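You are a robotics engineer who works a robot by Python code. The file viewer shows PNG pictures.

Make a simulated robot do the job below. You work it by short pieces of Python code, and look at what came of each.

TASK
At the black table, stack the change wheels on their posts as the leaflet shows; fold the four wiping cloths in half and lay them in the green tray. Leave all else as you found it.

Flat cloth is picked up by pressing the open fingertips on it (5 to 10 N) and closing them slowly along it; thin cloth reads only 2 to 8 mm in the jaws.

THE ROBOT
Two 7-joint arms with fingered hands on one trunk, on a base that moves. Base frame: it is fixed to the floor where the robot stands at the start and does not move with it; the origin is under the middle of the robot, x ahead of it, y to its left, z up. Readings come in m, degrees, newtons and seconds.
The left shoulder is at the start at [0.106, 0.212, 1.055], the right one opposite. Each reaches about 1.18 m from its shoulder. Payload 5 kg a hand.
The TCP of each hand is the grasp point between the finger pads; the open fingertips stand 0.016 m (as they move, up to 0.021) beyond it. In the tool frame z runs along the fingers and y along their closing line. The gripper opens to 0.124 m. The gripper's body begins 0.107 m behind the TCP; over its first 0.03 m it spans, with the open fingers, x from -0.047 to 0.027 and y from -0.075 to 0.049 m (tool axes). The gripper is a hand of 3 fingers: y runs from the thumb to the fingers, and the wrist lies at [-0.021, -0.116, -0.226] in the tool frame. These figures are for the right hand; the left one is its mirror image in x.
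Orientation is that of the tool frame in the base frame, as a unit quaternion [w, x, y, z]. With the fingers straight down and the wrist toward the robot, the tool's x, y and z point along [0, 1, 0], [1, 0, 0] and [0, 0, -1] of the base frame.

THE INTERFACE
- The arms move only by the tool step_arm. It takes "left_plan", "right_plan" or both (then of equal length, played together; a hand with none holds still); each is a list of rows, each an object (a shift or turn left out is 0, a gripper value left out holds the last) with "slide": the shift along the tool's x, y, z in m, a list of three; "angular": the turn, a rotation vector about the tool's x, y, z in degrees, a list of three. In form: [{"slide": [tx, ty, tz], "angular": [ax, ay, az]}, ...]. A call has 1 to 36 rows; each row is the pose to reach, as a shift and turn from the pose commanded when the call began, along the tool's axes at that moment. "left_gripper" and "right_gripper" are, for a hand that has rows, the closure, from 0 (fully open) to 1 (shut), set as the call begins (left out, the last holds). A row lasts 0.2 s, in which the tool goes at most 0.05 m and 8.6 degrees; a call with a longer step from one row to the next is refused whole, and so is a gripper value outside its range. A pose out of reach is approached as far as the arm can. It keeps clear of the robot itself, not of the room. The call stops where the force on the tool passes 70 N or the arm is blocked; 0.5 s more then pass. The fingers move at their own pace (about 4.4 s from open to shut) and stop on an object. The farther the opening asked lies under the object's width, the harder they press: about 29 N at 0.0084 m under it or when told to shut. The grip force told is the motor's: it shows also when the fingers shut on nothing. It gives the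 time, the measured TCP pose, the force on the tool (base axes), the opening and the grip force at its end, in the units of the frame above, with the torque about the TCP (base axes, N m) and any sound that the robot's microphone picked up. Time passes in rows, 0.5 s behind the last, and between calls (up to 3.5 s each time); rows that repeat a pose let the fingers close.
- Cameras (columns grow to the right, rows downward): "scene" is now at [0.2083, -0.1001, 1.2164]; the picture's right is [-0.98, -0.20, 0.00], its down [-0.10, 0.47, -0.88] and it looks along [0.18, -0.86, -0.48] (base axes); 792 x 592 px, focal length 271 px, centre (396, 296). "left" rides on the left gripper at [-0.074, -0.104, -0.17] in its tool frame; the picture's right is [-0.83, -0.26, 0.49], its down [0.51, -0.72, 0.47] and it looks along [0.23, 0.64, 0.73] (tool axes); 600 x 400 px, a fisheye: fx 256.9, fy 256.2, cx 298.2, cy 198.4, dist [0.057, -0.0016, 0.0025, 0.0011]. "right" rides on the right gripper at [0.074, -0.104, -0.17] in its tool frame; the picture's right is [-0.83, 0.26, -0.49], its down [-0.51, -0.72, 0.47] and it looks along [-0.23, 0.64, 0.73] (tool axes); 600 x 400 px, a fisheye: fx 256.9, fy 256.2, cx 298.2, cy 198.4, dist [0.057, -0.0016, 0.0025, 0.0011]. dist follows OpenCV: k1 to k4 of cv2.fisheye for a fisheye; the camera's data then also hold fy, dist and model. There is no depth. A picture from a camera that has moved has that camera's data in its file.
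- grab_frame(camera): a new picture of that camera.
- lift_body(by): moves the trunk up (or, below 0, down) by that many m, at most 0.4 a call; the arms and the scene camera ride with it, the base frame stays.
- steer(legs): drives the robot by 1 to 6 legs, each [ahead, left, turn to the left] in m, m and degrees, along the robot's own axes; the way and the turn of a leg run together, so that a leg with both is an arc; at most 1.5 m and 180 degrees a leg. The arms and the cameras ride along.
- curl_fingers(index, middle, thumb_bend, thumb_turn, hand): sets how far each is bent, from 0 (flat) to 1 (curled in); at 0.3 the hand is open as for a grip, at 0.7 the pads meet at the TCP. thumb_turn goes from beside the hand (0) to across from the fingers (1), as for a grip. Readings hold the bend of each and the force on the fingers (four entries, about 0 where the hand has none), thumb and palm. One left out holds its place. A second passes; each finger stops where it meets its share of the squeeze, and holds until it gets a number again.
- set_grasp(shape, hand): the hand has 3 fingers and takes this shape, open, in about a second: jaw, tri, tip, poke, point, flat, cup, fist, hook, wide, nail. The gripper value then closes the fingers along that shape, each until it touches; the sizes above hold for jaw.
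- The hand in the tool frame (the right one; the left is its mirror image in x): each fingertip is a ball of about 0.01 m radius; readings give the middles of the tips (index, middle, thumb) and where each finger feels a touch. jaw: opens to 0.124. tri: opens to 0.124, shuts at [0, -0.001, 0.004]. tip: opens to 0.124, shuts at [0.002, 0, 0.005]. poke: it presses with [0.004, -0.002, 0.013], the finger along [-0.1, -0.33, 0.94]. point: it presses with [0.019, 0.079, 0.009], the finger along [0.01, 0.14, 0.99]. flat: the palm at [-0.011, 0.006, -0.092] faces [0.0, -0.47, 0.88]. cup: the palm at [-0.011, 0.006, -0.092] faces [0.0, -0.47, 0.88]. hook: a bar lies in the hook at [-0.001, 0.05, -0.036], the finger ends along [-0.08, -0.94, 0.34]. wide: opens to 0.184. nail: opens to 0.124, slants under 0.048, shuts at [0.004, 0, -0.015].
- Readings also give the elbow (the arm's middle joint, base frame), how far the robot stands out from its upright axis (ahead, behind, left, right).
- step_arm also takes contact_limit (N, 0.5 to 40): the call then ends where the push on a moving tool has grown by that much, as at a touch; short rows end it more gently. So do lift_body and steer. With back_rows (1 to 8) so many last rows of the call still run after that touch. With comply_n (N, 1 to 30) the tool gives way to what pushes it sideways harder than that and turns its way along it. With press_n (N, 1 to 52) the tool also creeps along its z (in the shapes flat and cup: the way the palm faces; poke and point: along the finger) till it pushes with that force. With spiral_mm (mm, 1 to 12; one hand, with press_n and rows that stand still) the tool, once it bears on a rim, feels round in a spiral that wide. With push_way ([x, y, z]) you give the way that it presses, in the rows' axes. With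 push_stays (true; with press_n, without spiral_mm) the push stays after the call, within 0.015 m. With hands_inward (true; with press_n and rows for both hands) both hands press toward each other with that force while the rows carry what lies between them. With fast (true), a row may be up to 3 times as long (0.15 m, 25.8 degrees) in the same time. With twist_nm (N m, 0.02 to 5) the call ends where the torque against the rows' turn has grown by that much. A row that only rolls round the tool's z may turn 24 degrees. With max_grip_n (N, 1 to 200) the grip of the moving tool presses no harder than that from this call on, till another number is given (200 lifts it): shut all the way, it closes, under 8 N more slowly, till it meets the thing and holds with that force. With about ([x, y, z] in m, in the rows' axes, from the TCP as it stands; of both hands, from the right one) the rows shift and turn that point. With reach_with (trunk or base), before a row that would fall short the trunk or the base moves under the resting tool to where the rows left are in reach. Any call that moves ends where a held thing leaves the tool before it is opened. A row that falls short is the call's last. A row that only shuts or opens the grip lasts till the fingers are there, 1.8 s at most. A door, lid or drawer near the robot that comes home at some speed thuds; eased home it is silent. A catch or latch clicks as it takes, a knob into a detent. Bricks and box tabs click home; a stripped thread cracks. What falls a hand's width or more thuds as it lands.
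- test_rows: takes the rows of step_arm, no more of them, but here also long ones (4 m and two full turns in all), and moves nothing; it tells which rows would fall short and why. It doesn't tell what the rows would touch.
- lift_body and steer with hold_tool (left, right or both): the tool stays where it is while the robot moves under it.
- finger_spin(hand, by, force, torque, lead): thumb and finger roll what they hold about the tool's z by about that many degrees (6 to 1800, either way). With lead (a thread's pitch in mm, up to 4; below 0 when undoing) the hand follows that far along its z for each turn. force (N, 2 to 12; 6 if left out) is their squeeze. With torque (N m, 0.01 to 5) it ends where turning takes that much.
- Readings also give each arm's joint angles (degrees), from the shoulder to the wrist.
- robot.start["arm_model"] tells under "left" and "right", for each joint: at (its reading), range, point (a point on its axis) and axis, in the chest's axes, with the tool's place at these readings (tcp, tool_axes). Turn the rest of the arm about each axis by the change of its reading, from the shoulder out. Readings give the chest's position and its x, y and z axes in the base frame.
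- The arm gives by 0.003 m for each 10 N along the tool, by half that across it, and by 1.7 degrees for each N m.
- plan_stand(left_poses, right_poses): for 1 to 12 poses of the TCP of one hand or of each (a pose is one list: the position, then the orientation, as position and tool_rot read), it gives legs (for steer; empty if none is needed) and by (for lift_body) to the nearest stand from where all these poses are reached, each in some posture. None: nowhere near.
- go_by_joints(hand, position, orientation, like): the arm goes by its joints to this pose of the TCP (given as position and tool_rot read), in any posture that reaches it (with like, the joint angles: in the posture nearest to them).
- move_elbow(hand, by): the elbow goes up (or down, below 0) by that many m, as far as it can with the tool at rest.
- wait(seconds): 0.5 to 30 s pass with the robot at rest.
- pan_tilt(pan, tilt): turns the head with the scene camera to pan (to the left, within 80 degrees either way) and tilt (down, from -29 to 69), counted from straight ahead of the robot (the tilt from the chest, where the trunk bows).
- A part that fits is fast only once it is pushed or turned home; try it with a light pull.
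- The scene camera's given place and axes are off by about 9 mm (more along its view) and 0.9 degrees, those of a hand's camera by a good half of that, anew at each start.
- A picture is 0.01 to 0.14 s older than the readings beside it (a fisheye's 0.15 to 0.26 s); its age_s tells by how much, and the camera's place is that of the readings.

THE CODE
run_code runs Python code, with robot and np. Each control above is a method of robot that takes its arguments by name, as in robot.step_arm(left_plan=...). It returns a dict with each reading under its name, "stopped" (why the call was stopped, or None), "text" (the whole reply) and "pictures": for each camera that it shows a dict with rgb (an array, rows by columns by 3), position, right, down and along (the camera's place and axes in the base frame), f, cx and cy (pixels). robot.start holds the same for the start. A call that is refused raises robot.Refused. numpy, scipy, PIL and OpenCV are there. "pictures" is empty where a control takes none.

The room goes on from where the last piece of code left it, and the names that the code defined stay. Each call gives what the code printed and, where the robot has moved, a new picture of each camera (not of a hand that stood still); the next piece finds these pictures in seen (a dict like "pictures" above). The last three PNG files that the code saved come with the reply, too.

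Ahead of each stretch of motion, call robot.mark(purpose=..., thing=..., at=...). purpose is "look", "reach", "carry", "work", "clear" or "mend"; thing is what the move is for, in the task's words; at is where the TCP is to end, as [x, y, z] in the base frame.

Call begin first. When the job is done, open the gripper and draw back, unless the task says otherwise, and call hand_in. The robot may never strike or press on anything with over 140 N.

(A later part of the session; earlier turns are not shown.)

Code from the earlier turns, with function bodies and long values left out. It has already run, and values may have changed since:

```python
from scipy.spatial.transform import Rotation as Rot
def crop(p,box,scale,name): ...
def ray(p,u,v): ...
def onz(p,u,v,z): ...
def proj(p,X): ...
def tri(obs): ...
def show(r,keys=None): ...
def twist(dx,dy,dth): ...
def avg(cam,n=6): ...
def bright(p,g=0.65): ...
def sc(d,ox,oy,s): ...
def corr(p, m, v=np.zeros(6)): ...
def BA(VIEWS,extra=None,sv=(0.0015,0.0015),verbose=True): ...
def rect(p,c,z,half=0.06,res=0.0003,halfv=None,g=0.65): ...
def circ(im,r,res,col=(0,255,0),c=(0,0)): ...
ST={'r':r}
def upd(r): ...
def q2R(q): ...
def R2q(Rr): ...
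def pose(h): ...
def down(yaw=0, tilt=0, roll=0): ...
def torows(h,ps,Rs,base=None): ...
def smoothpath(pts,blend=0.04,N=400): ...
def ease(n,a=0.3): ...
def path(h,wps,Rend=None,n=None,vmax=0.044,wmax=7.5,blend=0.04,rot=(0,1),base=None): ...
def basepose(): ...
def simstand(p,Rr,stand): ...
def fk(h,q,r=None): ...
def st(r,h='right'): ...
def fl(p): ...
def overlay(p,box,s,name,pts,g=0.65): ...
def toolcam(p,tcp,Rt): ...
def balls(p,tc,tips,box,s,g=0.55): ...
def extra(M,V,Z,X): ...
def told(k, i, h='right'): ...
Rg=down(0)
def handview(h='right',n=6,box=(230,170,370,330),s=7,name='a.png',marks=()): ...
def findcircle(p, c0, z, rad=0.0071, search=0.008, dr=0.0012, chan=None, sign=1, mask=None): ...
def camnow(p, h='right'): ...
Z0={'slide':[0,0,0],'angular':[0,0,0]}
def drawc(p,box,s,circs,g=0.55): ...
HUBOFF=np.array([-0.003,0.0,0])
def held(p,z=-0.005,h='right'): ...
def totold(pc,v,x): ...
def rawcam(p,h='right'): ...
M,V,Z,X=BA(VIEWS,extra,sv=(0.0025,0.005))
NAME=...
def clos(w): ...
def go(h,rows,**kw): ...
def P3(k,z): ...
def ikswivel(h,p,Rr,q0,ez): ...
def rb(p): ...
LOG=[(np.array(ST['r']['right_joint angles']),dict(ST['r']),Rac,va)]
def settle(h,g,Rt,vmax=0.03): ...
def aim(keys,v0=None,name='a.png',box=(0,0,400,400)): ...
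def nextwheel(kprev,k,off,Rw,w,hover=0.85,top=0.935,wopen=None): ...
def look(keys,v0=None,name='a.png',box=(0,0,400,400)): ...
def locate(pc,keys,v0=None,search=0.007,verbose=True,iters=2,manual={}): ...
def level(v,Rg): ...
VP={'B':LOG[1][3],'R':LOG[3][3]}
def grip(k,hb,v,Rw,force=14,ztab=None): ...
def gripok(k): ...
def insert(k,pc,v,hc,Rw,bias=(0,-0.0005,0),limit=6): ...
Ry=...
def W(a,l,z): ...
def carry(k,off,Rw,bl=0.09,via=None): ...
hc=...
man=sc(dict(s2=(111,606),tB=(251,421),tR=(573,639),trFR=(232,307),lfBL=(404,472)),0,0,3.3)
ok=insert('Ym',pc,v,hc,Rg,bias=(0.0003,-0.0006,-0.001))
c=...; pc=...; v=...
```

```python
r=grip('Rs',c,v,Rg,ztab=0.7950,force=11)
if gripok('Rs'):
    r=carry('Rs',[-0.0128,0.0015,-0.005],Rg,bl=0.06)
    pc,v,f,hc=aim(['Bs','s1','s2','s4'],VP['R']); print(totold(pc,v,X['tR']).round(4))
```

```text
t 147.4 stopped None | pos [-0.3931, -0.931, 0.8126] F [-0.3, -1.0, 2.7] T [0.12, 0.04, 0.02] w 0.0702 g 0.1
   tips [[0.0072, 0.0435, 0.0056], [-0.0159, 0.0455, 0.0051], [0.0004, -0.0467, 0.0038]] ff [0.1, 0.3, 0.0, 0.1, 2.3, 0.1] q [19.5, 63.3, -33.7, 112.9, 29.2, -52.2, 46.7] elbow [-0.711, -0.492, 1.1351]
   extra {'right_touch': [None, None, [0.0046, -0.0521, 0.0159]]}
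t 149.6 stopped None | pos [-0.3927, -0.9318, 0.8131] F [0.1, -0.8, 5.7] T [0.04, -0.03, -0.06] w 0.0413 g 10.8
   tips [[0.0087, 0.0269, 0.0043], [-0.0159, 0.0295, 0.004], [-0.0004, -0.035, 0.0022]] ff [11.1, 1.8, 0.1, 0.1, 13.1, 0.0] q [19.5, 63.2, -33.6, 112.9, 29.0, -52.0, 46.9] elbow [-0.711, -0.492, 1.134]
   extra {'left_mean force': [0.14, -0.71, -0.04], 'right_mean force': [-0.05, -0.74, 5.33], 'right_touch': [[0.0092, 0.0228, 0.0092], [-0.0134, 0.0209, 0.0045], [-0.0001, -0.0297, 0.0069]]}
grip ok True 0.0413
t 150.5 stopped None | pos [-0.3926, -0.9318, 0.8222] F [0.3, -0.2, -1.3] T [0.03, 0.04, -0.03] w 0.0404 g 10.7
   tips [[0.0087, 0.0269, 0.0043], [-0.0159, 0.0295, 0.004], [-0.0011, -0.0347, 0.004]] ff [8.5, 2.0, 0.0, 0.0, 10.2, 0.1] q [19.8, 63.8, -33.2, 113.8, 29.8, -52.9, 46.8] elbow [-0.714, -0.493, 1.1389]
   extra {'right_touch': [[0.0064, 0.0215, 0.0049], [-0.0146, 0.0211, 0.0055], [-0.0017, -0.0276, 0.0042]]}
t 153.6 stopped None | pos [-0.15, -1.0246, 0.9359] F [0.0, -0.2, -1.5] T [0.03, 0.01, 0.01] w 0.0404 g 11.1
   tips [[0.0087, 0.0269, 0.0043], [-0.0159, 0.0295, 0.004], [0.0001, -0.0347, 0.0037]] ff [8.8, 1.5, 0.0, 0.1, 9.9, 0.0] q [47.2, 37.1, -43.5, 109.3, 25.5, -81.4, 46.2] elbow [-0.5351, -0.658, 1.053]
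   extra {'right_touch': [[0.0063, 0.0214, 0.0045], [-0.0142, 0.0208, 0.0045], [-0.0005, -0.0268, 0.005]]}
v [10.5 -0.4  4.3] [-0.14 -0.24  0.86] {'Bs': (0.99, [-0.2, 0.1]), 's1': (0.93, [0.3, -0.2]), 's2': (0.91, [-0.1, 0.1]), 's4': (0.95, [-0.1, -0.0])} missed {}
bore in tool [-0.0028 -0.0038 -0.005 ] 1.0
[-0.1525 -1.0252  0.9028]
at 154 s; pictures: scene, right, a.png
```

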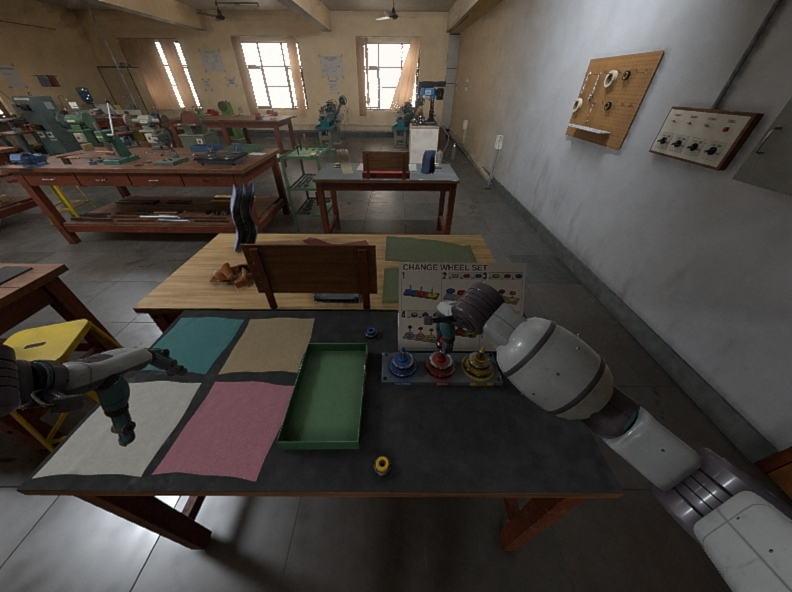

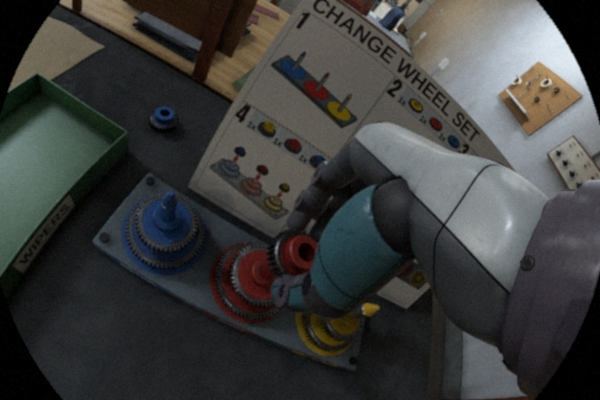

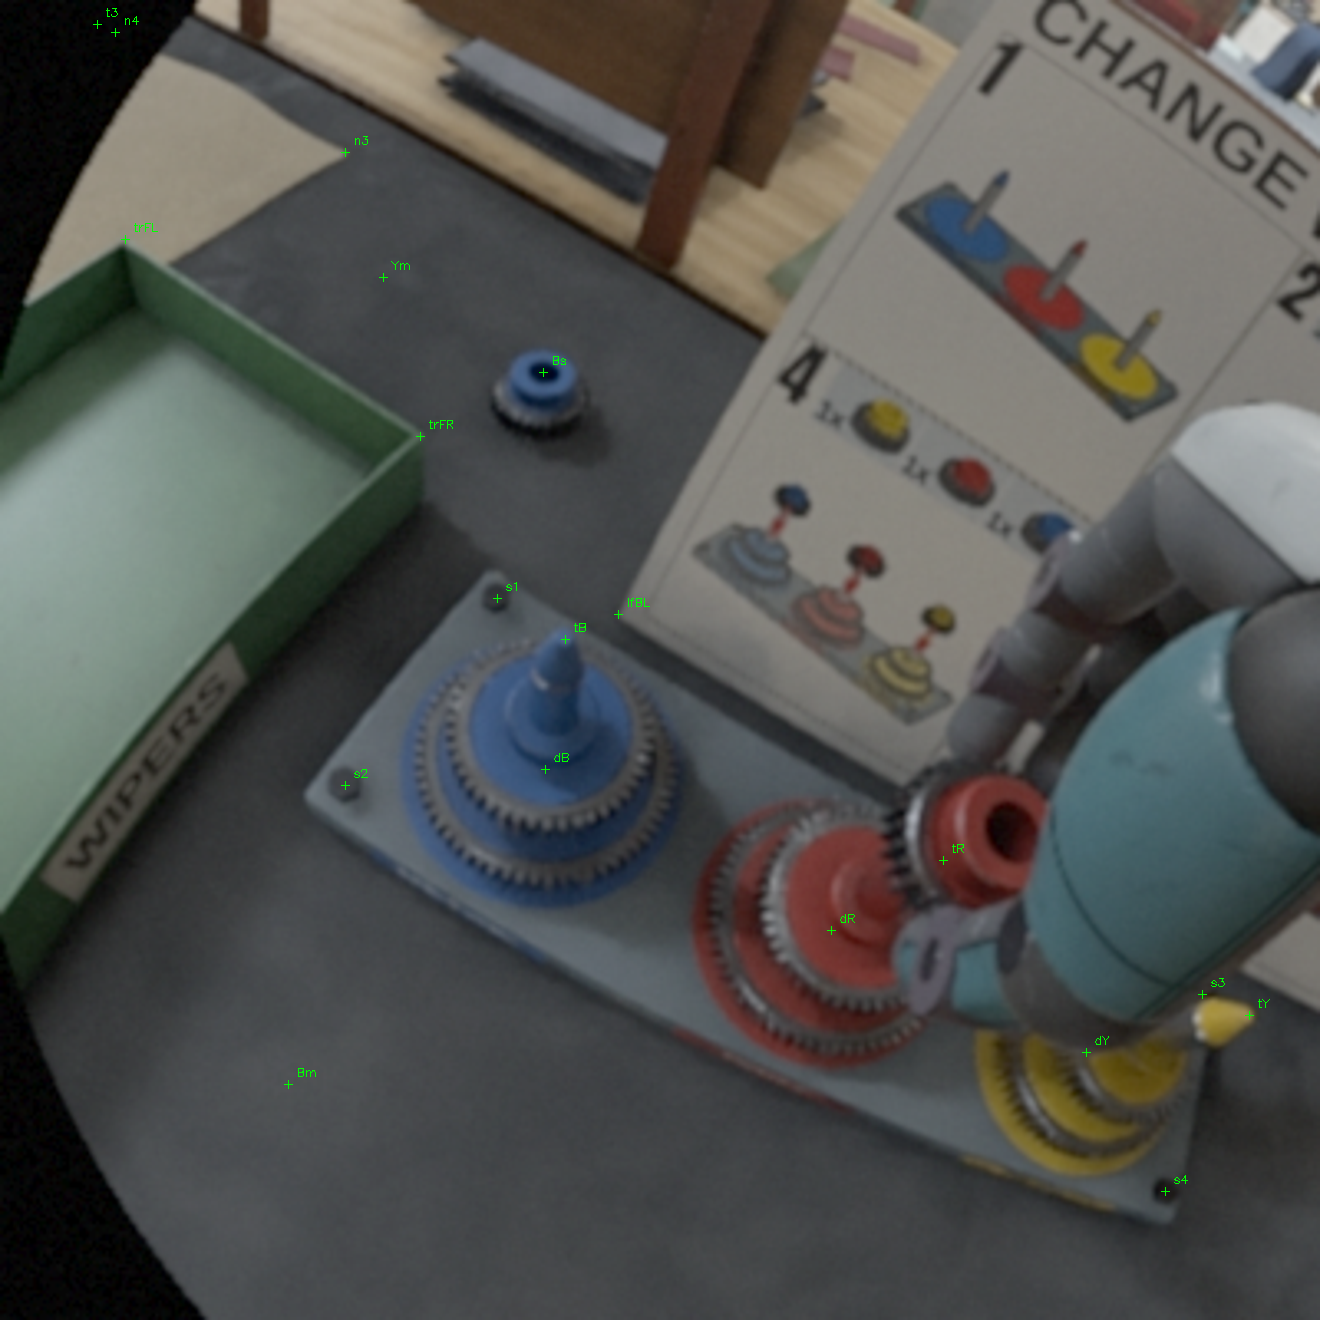

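```python
hc2=hc+[0,0.0005,0]
ok=insert('Rs',pc,v,hc2,Rg,bias=(0,-0.0005,-0.0005),limit=5); print(ok)
if ok:
    r=nextwheel('Rs','Ys',np.array([-0.0105,0.002,-0.0055]),Rg,0.064,hover=0.865,top=0.93)
    pc,v=look(['Ys','s2','Bs'],LOG[5][3])
    hb=totold(pc,v,X['Ys']); c,s=findcircle(pc,hb,hb[2],0.0071,0.003,0.0016); print(hb,c,s)
```

```text
t 157.5 stopped stopped in row 14  | pos [-0.1486, -1.0286, 0.8712] F [0.3, 0.0, 0.3] T [0.02, 0.02, 0.0] w 0.0398 g 11.4
   tips [[0.0087, 0.0269, 0.0043], [-0.0159, 0.0295, 0.004], [0.0001, -0.0347, 0.0037]] ff [9.1, 2.2, 0.0, 0.0, 11.2, 0.0] q [43.9, 35.5, -44.9, 104.6, 21.2, -75.9, 46.4] elbow [-0.5259, -0.6418, 1.0319]
   extra {'right_touch': [[0.006, 0.0208, 0.0047], [-0.0141, 0.021, 0.0045], [-0.0021, -0.0273, 0.0046]]}
seat expected 0.8718 aim [-0.1492 -1.0285]
True
released 0.0638 [0.2, -0.1, 0.0] [0.1, 0.0, 0.0, 0.0, 0.0, 0.1]
t 162.3 stopped None | pos [-0.0198, -0.7177, 0.8595] F [-0.2, -0.1, 0.1] T [0.03, -0.04, 0.02] w 0.064 g 0.0
   tips [[0.0078, 0.0404, 0.0054], [-0.0164, 0.0424, 0.0051], [-0.001, -0.0433, 0.0036]] ff [0.1, 0.0, 0.0, 0.0, 0.1, 0.1] q [30.8, 27.9, -64.4, 132.0, -4.8, -99.9, 66.3] elbow [-0.476, -0.555, 0.9521]
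v [8.9 0.8 5.5] [-0.28 -0.29  0.67] {'Ys': (0.98, [0.1, -0.0]), 's2': (0.86, [-0.2, 0.0]), 'Bs': (0.56, [0.0, -0.0])} missed {}
[-0.02314752 -0.71989008  0.81476321] [-0.0230307  -0.71980872  0.81476321] 0.9847294304432724
at 162 s; pictures: scene, right, a.png
```

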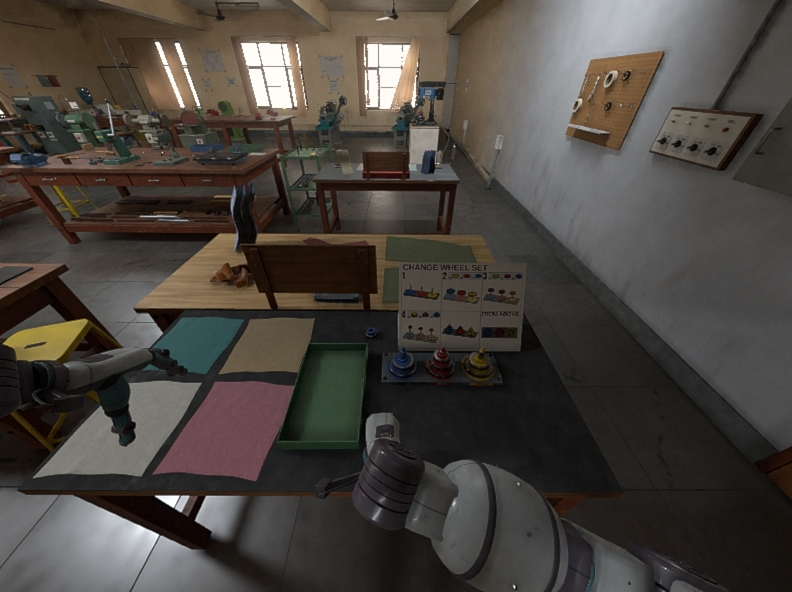

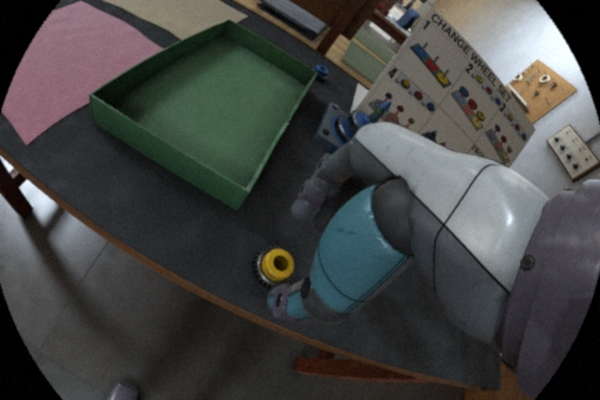

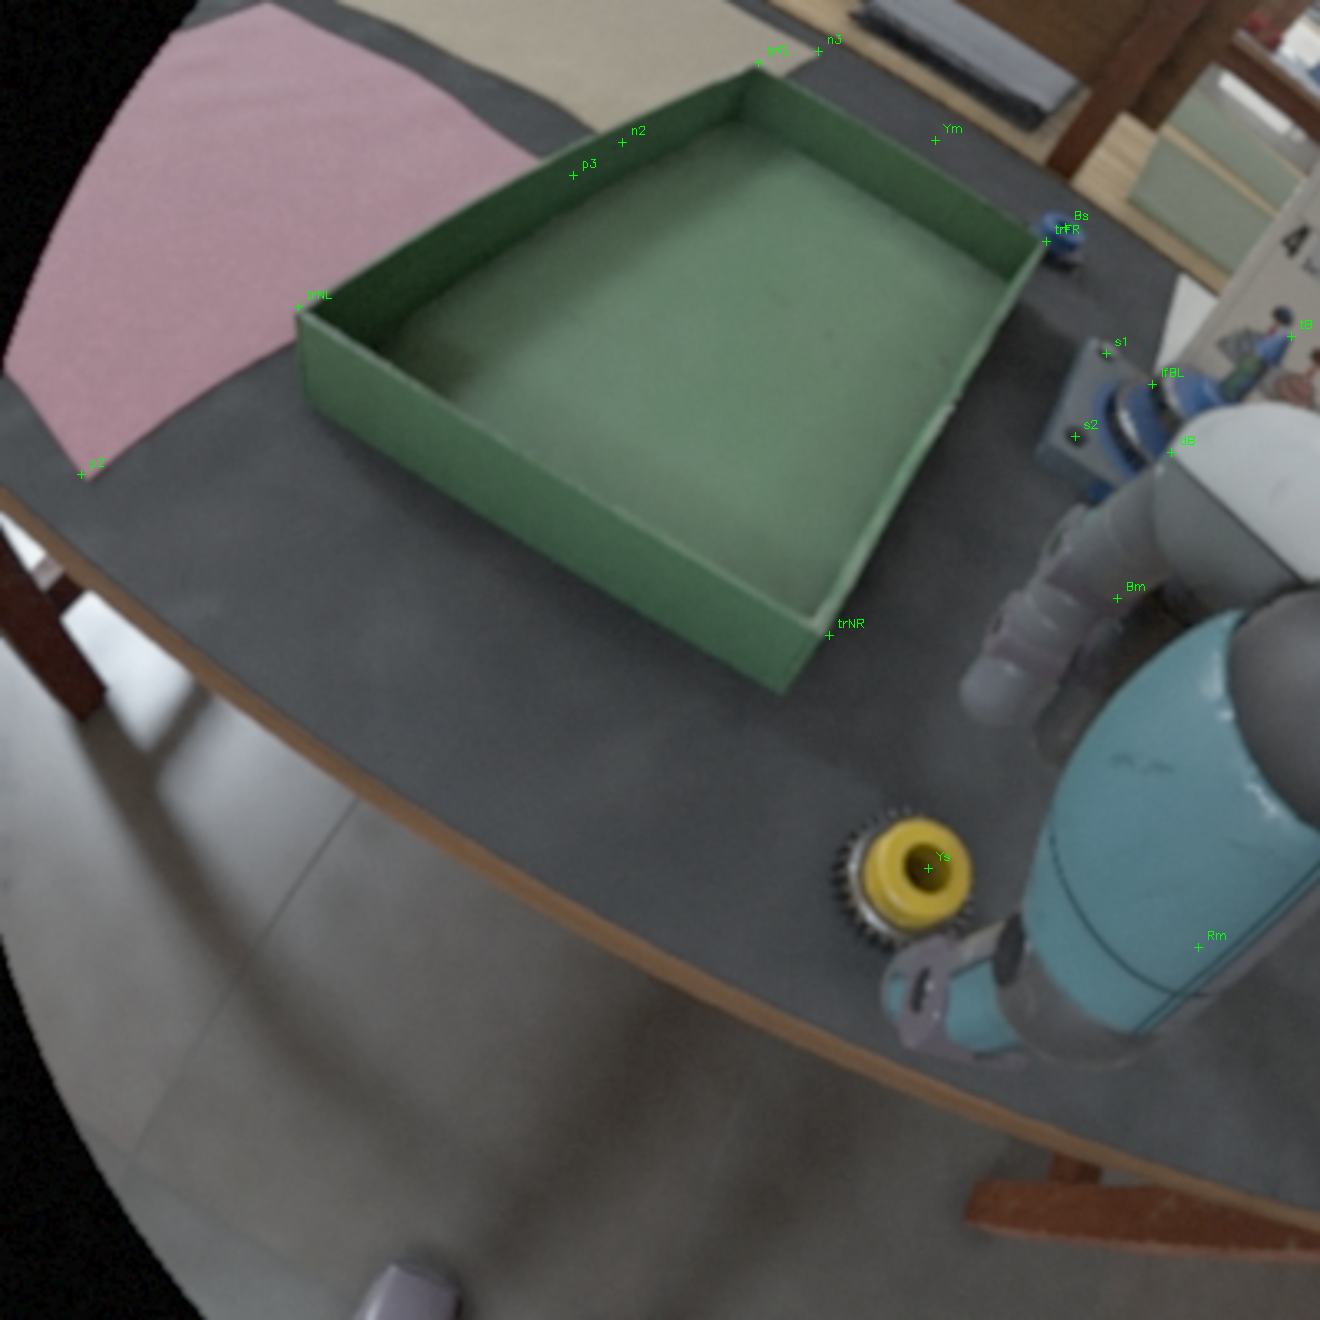

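```python
r=grip('Ys',c,v,Rg,ztab=0.7920,force=11)
if gripok('Ys'):
    r=carry('Ys',[-0.0125,0.0012,-0.004],Rg,bl=0.09)
    pc,v,f,hc=aim(['Bs','s4'],VP['Y']); print(totold(pc,v,X['tY']).round(4))
```

```text
t 163.1 stopped None | pos [-0.0198, -0.7198, 0.8093] F [0.2, -0.1, -0.1] T [0.0, 0.01, 0.0] w 0.064 g 0.0
   tips [[0.0078, 0.0404, 0.0054], [-0.0164, 0.0424, 0.0051], [-0.001, -0.0433, 0.0036]] ff [0.0, 0.0, 0.0, 0.0, 0.1, 0.0] q [28.7, 29.1, -65.9, 127.2, -7.0, -93.0, 68.5] elbow [-0.488, -0.539, 0.95]
t 163.6 stopped None | pos [-0.0199, -0.7201, 0.8088] F [0.1, -0.3, 2.9] T [0.03, 0.02, 0.0] w 0.064 g 0.0
   tips [[0.0078, 0.0404, 0.0054], [-0.0164, 0.0424, 0.0051], [-0.001, -0.0433, 0.0036]] ff [0.0, 1.3, 0.0, 0.1, 1.3, 0.0] q [28.6, 29.2, -65.9, 127.2, -7.0, -92.8, 68.5] elbow [-0.488, -0.539, 0.95]
   extra {'left_mean force': [0.06, -0.74, 0.08], 'right_mean force': [0.06, -0.04, 2.09], 'right_touch': [None, [-0.0169, 0.0395, 0.0164], [0.0045, -0.0487, 0.0159]]}
t 165.8 stopped None | pos [-0.0194, -0.7185, 0.8092] F [-0.6, 2.4, 4.2] T [0.24, 0.03, 0.02] w 0.0363 g 10.8
   tips [[0.0088, 0.0261, 0.0042], [-0.0159, 0.0258, 0.0052], [0.0, -0.0322, 0.0036]] ff [4.1, 4.6, 0.0, 0.0, 13.8, 0.0] q [28.7, 29.1, -65.8, 127.2, -6.5, -93.0, 68.4] elbow [-0.487, -0.5391, 0.9499]
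   extra {'left_mean force': [-0.01, -0.69, 0.09], 'right_mean force': [-0.24, 1.53, 3.79], 'right_touch': [[0.0037, 0.0199, 0.0035], [-0.0123, 0.0184, 0.0049], [0.0024, -0.0286, 0.0091]]}
grip ok True 0.0363
t 166.7 stopped None | pos [-0.0196, -0.7194, 0.8182] F [0.1, 0.1, -1.3] T [-0.01, 0.02, -0.02] w 0.0358 g 11.0
   tips [[0.0088, 0.0261, 0.0042], [-0.0159, 0.0258, 0.0052], [0.0, -0.0322, 0.0036]] ff [4.8, 5.9, 0.0, 0.0, 10.3, 0.0] q [28.8, 28.9, -65.5, 128.1, -6.6, -94.0, 68.0] elbow [-0.486, -0.5399, 0.9501]
   extra {'right_touch': [[0.0034, 0.0198, 0.0043], [-0.0133, 0.019, 0.0043], [-0.0002, -0.0226, 0.0034]]}
t 171.0 stopped None | pos [-0.2657, -1.0439, 0.9373] F [0.3, 0.1, -1.1] T [-0.01, 0.04, -0.03] w 0.0358 g 11.1
   tips [[0.0093, 0.0273, 0.0039], [-0.0159, 0.0258, 0.0052], [0.0, -0.0322, 0.0036]] ff [5.1, 6.8, 0.1, 0.0, 11.1, 0.0] q [43.4, 47.2, -37.2, 108.3, 33.6, -73.9, 39.8] elbow [-0.6091, -0.6211, 1.0849]
   extra {'right_touch': [[0.0041, 0.0213, 0.0042], [-0.0136, 0.0201, 0.0051], [-0.0004, -0.022, 0.0041]]}
v [8.9 0.  3.1] [-0.19 -0.49  1.09] {'Bs': (0.97, [-0.1, 0.0]), 's4': (0.98, [0.0, -0.0])} missed {}
bore in tool [-0.0038 -0.0013 -0.005 ] 1.0
[-0.2699 -1.0428  0.9047]
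at 171 s; pictures: scene, right, a.png
```

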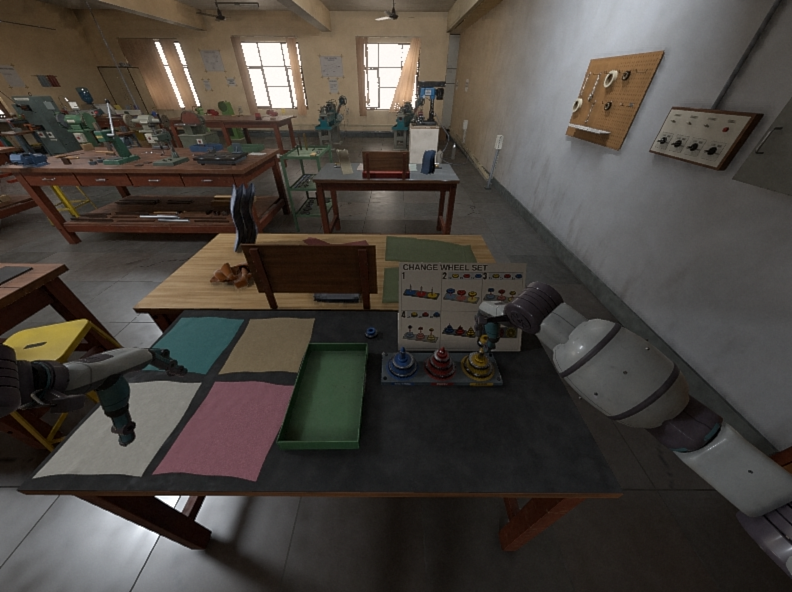

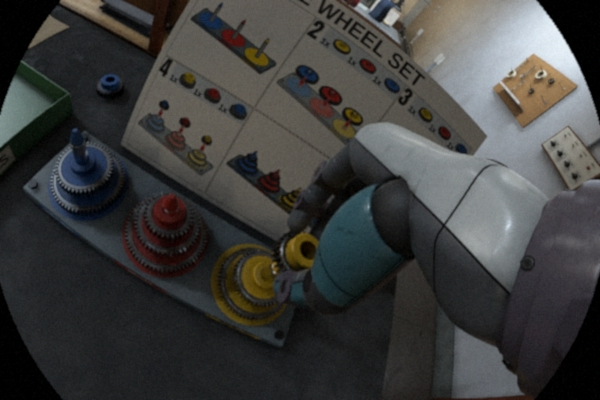

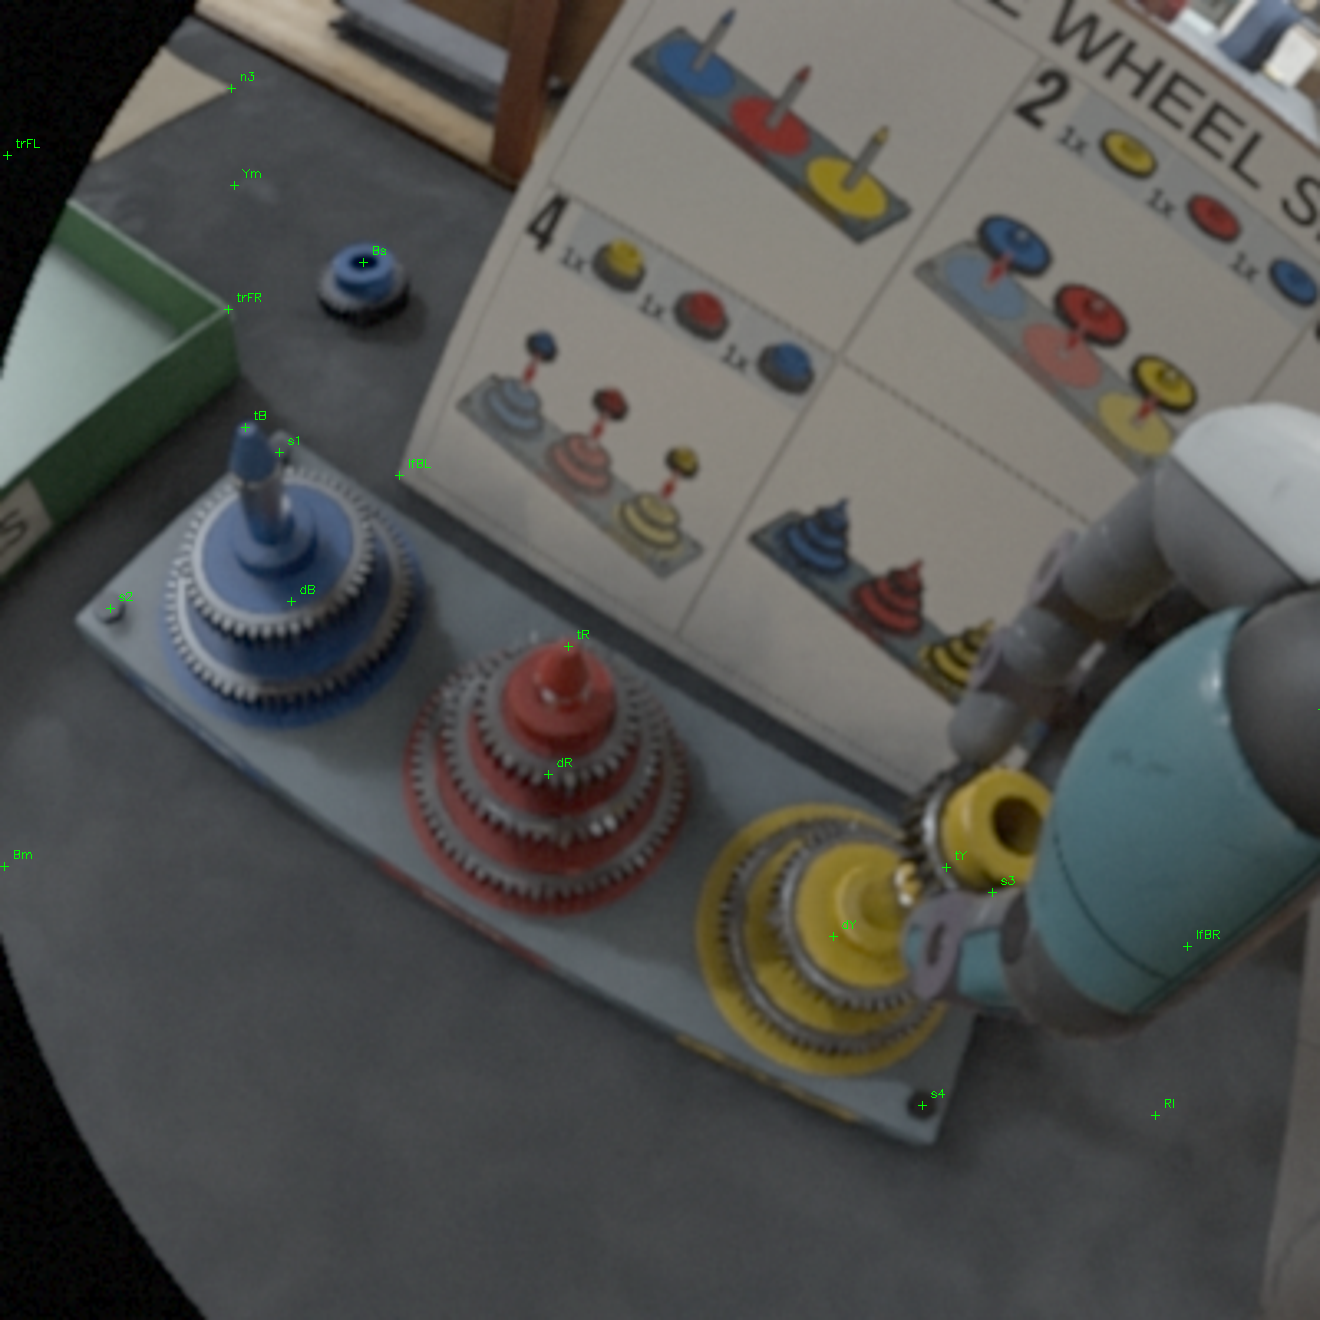

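```python
ok=insert('Ys',pc,v,hc,Rg,bias=(0,-0.0004,-0.001),limit=5); print(ok)
if ok:
    p0,_=pose('right'); Ry=down(20)
    robot.mark(purpose='clear',thing=NAME['Ys'],at=fl([p0[0],p0[1],0.935]))
    r=upd(robot.step_arm(right_plan=[Z0],right_gripper=clos(0.064))); print(r['right_width'],r['right_contact_force'])
    tg=X['Bs']-Ry.apply(HUBOFF)+[-0.014,0,0]; tg[2]=0.862
    robot.mark(purpose='reach',thing=NAME['Bs'],at=fl([tg[0],tg[1],0.807]))
    r=go('right',path('right',[np.r_[p0[:2],0.94],W(0.70,0.075,0.94),np.r_[tg[:2],0.925],tg],Ry,vmax=0.04,blend=[0.035,0.07,0.04],rot=(0.3,0.85))); st(r)
    pc,v=look(['Bs'],LOG[-4][3] if False else VP['B'])
    hb=totold(pc,v,X['Bs']); c,s=findcircle(pc,hb,hb[2],0.0071,0.003,0.0016); print(hb,c,s)
```

```text
t 175.0 stopped stopped in row 15  | pos [-0.2664, -1.0446, 0.872] F [-0.9, -0.2, 0.8] T [0.0, 0.01, 0.0] w 0.0367 g 10.8
   tips [[0.0098, 0.0259, 0.0042], [-0.0151, 0.0259, 0.0052], [0.0, -0.0322, 0.0036]] ff [5.6, 7.8, 0.0, 0.0, 11.5, 0.0] q [39.8, 45.4, -38.6, 104.1, 29.3, -68.4, 39.5] elbow [-0.5989, -0.6058, 1.063]
   extra {'right_touch': [[0.005, 0.0202, 0.0036], [-0.0119, 0.0199, 0.0054], [-0.0009, -0.0236, 0.0036]]}
seat expected 0.8732 aim [-0.2659 -1.044 ]
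True
0.0627 [0.0, 0.0, 0.1]
t 180.5 stopped None | pos [0.1014, -1.1427, 0.8618] F [-0.1, 0.2, 0.1] T [-0.03, -0.01, 0.0] w 0.0628 g 0.0
   tips [[0.0092, 0.0413, 0.0053], [-0.015, 0.0429, 0.0049], [0.0008, -0.0431, 0.0046]] ff [0.0, 0.1, 0.0, 0.0, 0.1, 0.0] q [61.6, 9.1, -52.9, 66.9, 28.0, -61.7, 24.6] elbow [-0.2969, -0.751, 1.0701]
v [12.2 -1.4  7. ] [-0.24 -0.28  0.81] {'Bs': (1.0, [0.0, -0.0])} missed {}
[ 0.09775791 -1.14151744  0.81283739] [ 0.09776325 -1.14147776  0.81283739] 0.9991361028106399
at 180 s; pictures: scene, right, a.png
```

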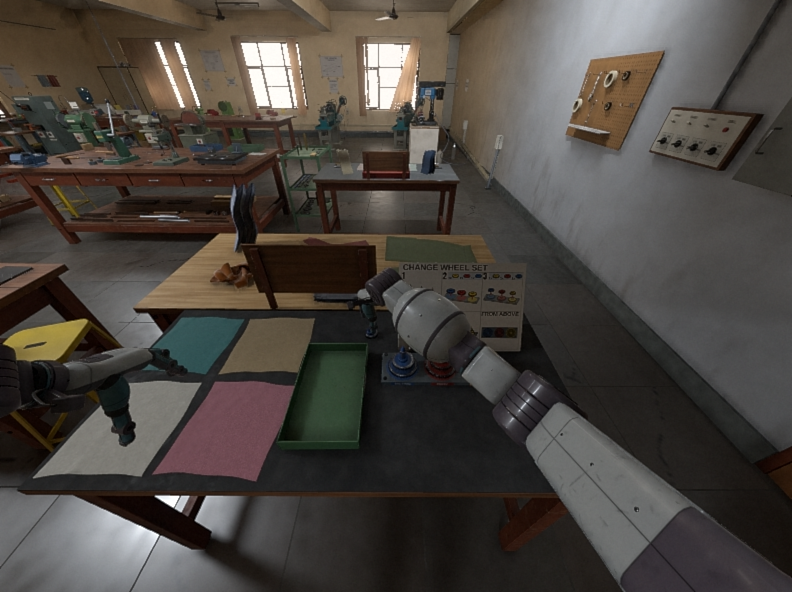

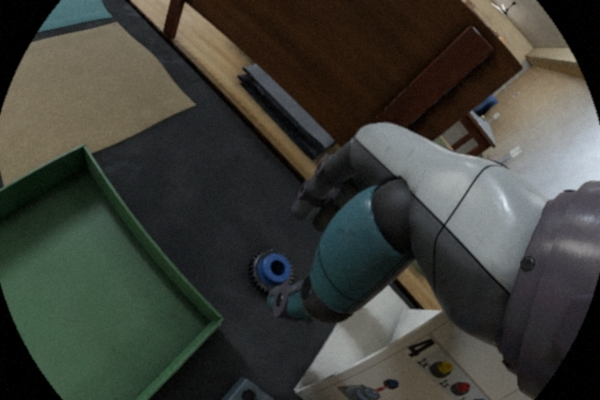

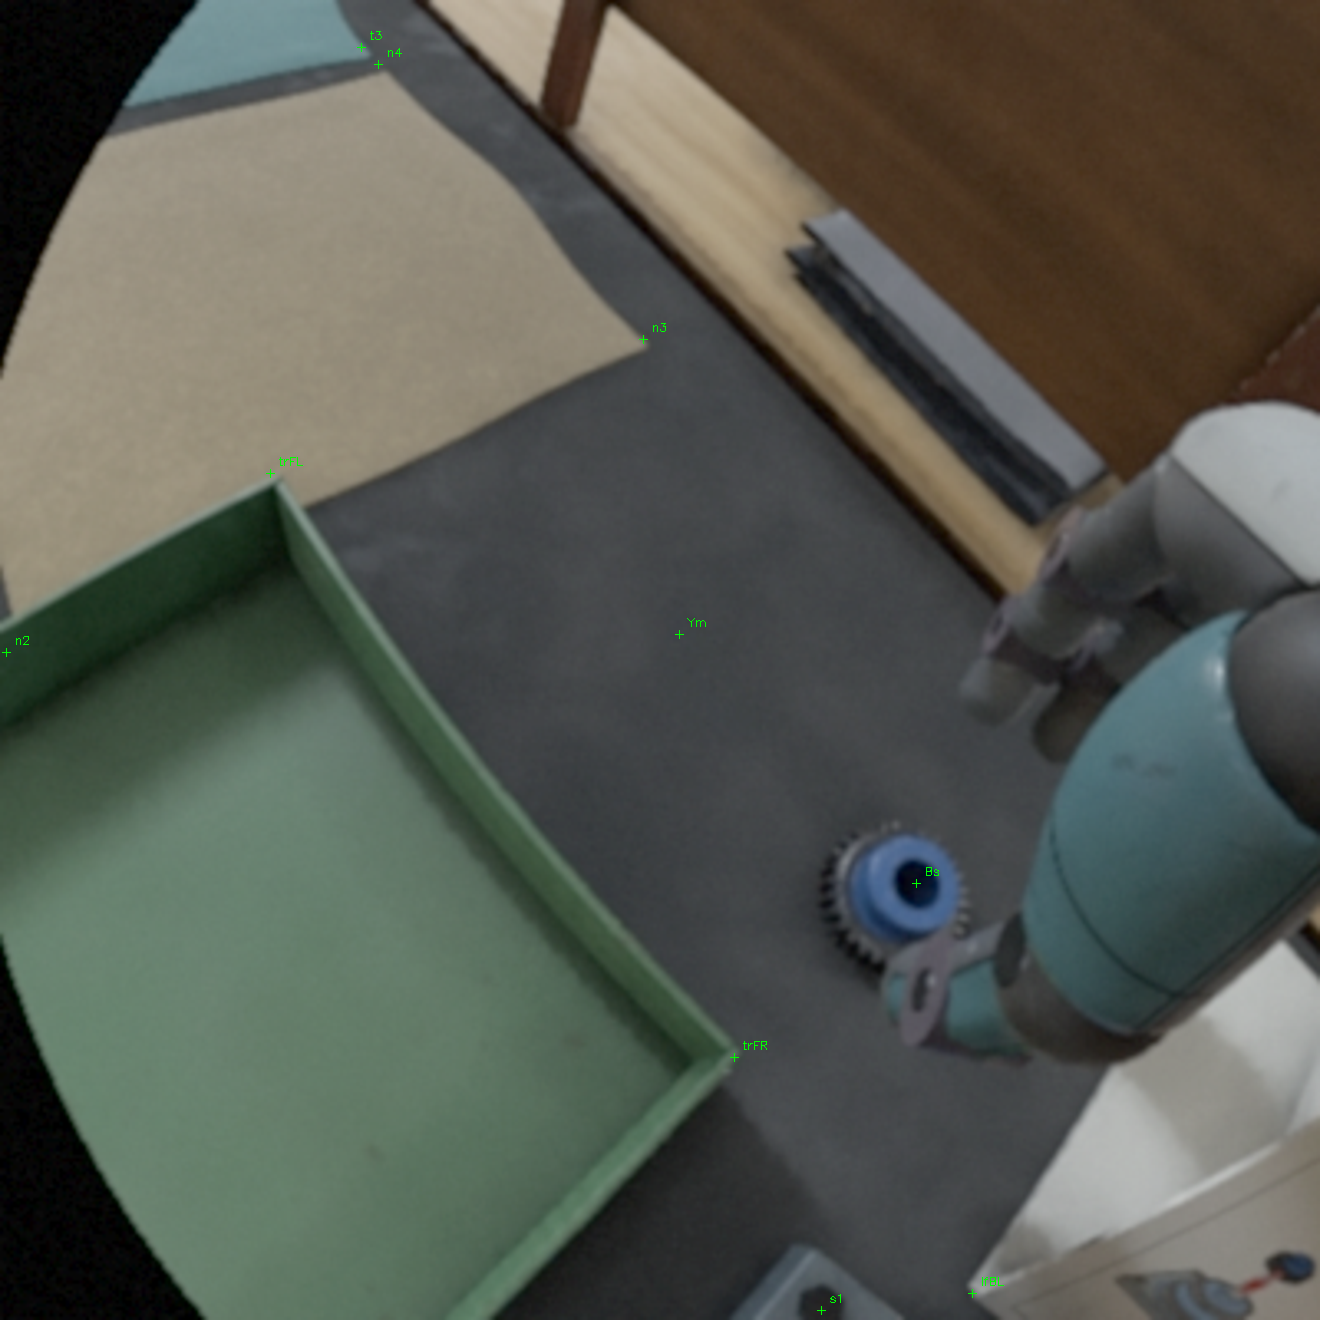

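```python
r=grip('Bs',c,v,Ry,ztab=0.7905,force=11)
if gripok('Bs'):
    r=carry('Bs',[-0.013,0.001,-0.006],Rg,bl=0.05,via=W(0.71,0.06,0))
    pc,v,f,hc=aim(['s1','s2'],VP['B']); print(totold(pc,v,X['tB']).round(4))
```

```text
t 181.4 stopped None | pos [0.1004, -1.1406, 0.807] F [0.0, -0.1, 0.6] T [-0.01, 0.01, 0.0] w 0.0628 g 0.0
   tips [[0.0092, 0.0413, 0.0053], [-0.015, 0.0429, 0.0049], [0.0008, -0.0431, 0.0046]] ff [0.1, 0.0, 0.1, 0.0, 0.5, 0.0] q [59.3, 7.8, -53.3, 62.0, 26.4, -56.2, 23.7] elbow [-0.288, -0.7381, 1.055]
   extra {'right_touch': [None, None, [0.0048, -0.049, 0.0168]]}
t 182.0 stopped None | pos [0.1005, -1.1405, 0.8068] F [-0.2, -0.1, 2.0] T [0.03, 0.0, 0.0] w 0.0628 g 0.1
   tips [[0.0092, 0.0413, 0.0053], [-0.015, 0.0429, 0.0049], [0.0008, -0.0431, 0.0046]] ff [0.1, 0.0, 0.0, 0.0, 2.5, 0.1] q [59.4, 7.7, -53.3, 61.9, 26.5, -56.3, 23.7] elbow [-0.2869, -0.7379, 1.0551]
   extra {'left_mean force': [-0.05, -0.5, -0.02], 'right_mean force': [-0.18, -0.16, 1.91], 'right_touch': [None, None, [0.0056, -0.0493, 0.016]]}
t 184.1 stopped None | pos [0.1004, -1.1401, 0.8067] F [-0.5, 1.7, 1.7] T [0.11, 0.04, -0.01] w 0.0409 g 11.0
   tips [[0.0085, 0.0257, 0.0055], [-0.0149, 0.0298, 0.0036], [-0.0004, -0.0315, 0.0029]] ff [6.7, 0.5, 0.0, 0.0, 10.5, 0.1] q [59.4, 7.7, -53.3, 62.0, 26.5, -56.4, 23.7] elbow [-0.2869, -0.7379, 1.0551]
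   extra {'left_mean force': [-0.01, -0.69, -0.02], 'right_mean force': [-0.62, 1.12, 2.68], 'right_touch': [[0.0057, 0.0196, 0.006], [-0.0124, 0.0221, 0.0053], [0.001, -0.0271, 0.0083]]}
grip ok True 0.0409
t 185.1 stopped None | pos [0.1003, -1.1402, 0.8174] F [-0.2, 0.6, 0.6] T [0.01, 0.0, -0.02] w 0.0342 g 10.8
   tips [[0.0082, 0.0189, 0.0032], [-0.0136, 0.0285, 0.0037], [0.0008, -0.0225, 0.0022]] ff [2.0, 0.1, 0.0, 0.0, 2.6, 0.0] q [59.6, 8.0, -53.2, 63.2, 26.2, -57.6, 24.0] elbow [-0.29, -0.74, 1.0561]
   extra {'right_touch': [[0.0053, 0.0122, 0.0045], None, [0.0007, -0.014, 0.0039]]}
Traceback (most recent call last):
  File "code59", line 4, in <module>
    r=carry('Bs',[-0.013,0.001,-0.006],Rg,bl=0.05,via=W(0.71,0.06,0))
  File "code52", line 10, in carry
    if r['stopped'] or abs(r['right_width']-w0)>0.003 or any(x is None or x[2]>0.0085 for x in t): raise RuntimeError('grip doubtful')
                                                                                                   ^^^^^^^^^^^^^^^^^^^^^^^^^^^^^^^^^^^
RuntimeError: grip doubtful
at 185 s; pictures: scene, right
```

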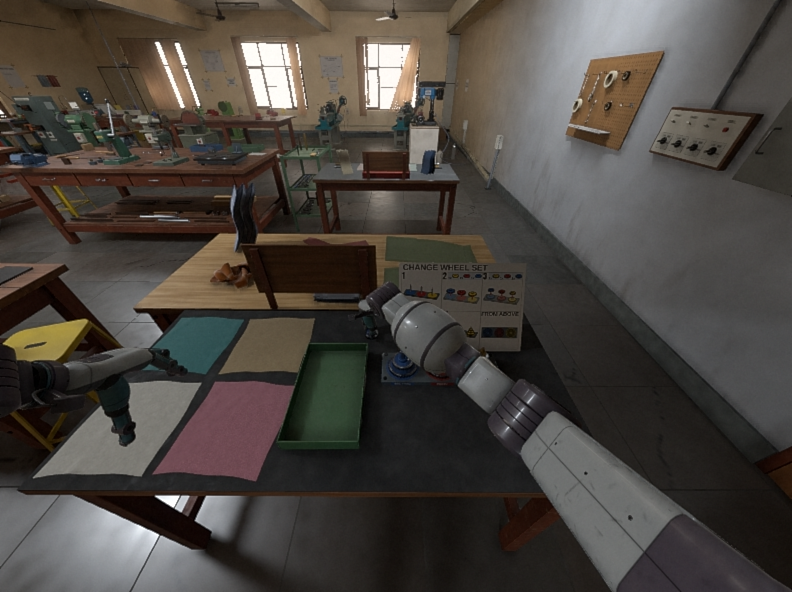

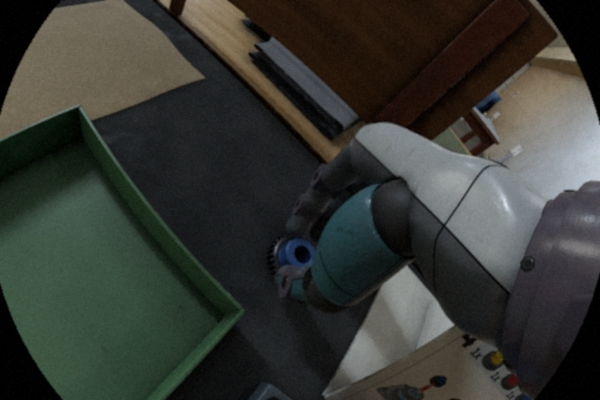

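```python
robot.mark(purpose='mend',thing=NAME['Bs'],at=[0.101,-1.14,0.807])
r=upd(robot.step_arm(right_plan=[Z0],right_gripper=clos(0.062))); st(r)
p=avg('right',8); pc=camnow(p)
c2,s=findcircle(pc,c,0.8130,0.0071,0.006,0.0016,mask=lambda e:e[:,0]>-0.5); print(c2,s)
t0,R0=pose('right'); print('in tool',R0.inv().apply(c2-t0).round(4))
handview(box=(250,190,340,310),s=9,n=4,marks=[R0.inv().apply(c2-t0)]);
```

```text
t 186.7 stopped None | pos [0.1002, -1.1403, 0.8171] F [0.1, 0.2, -0.1] T [-0.04, 0.03, -0.03] w 0.0611 g 0.0
   tips [[0.009, 0.0395, 0.0048], [-0.016, 0.0408, 0.0051], [-0.0005, -0.0408, 0.0046]] ff [0.0, 0.0, 0.0, 0.0, 0.0, 0.0] q [59.6, 8.0, -53.2, 63.2, 26.1, -57.7, 24.0] elbow [-0.289, -0.7399, 1.0569]
   extra {'left_mean force': [0.21, -0.7, 0.09], 'right_mean force': [0.24, 0.47, 0.39]}
[ 0.09616035 -1.14050583  0.813     ] 0.9998697797999301
in tool [-0.0036 -0.0017  0.0041]
at 187 s; pictures: scene, right, a.png
```

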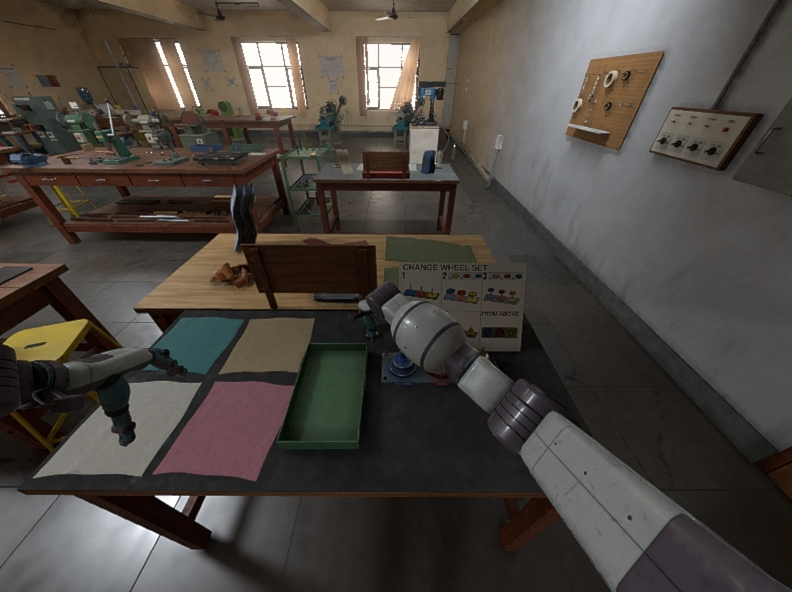

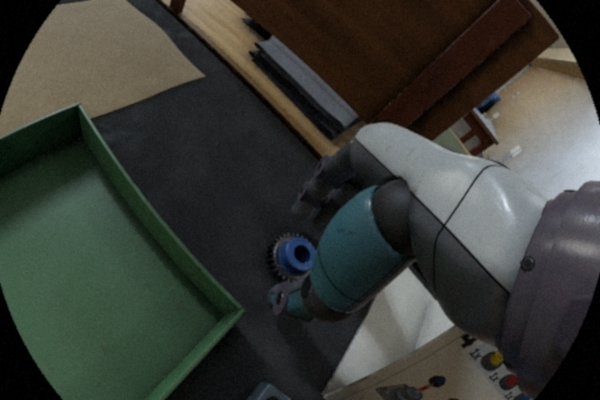

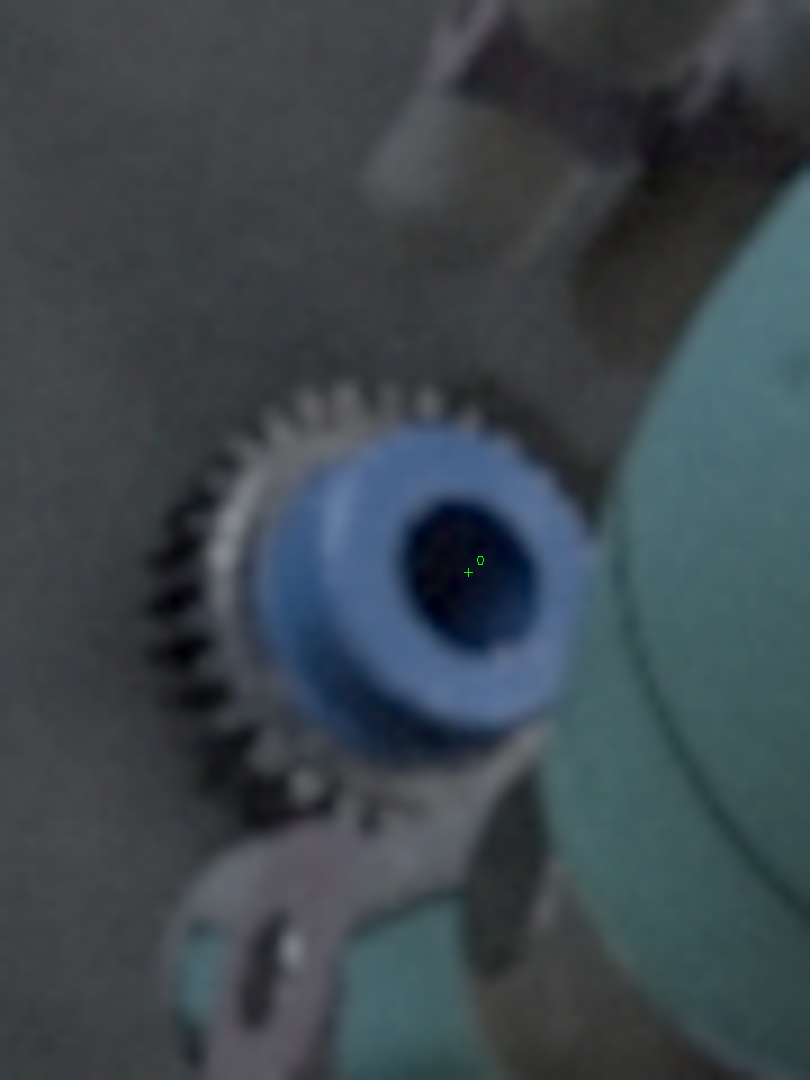

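```python
Rt=R0*Rot.from_rotvec([np.radians(0.9),0,0])
g=c2-Rt.apply([-0.0045,-0.001,0]); g[2]=0.8055
r=upd(robot.step_arm(right_plan=torows('right',[(t0+g)/2,g],[Rt]*2))); st(r)
if 1.5<r['right_contact_force'][2]<6.5:
    r=upd(robot.step_arm(right_plan=[Z0]*2,right_gripper=1.0,max_grip_n=11)); st(r); gripok('Bs')
```

```text
t 187.5 stopped None | pos [0.101, -1.1398, 0.8066] F [0.3, -0.1, 3.1] T [0.08, 0.03, 0.0] w 0.0611 g 0.1
   tips [[0.009, 0.0395, 0.0048], [-0.0153, 0.0405, 0.0052], [-0.0001, -0.042, 0.0043]] ff [0.9, 0.0, 0.1, 0.0, 2.2, 0.1] q [59.5, 7.4, -53.3, 61.6, 26.3, -56.8, 23.5] elbow [-0.2849, -0.7393, 1.055]
   extra {'right_touch': [[0.0144, 0.0436, 0.0162], None, [0.0043, -0.0477, 0.0152]]}
t 189.6 stopped None | pos [0.1018, -1.1399, 0.8068] F [0.9, -0.4, 2.8] T [-0.12, -0.1, 0.01] w 0.0372 g 10.6
   tips [[0.0089, 0.0261, 0.0045], [-0.0157, 0.0291, 0.0037], [0.0, -0.0325, 0.0032]] ff [10.1, 2.9, 0.0, 0.0, 10.0, 0.0] q [59.4, 7.5, -53.2, 61.8, 26.3, -56.6, 23.6] elbow [-0.285, -0.7378, 1.0552]
   extra {'left_mean force': [0.02, -0.59, 0.03], 'right_mean force': [0.15, -0.38, 3.55], 'right_touch': [[0.0066, 0.0218, 0.008], [-0.0134, 0.0219, 0.0051], [0.001, -0.0239, 0.0048]]}
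grip ok True 0.0372
at 190 s; pictures: scene, right
```

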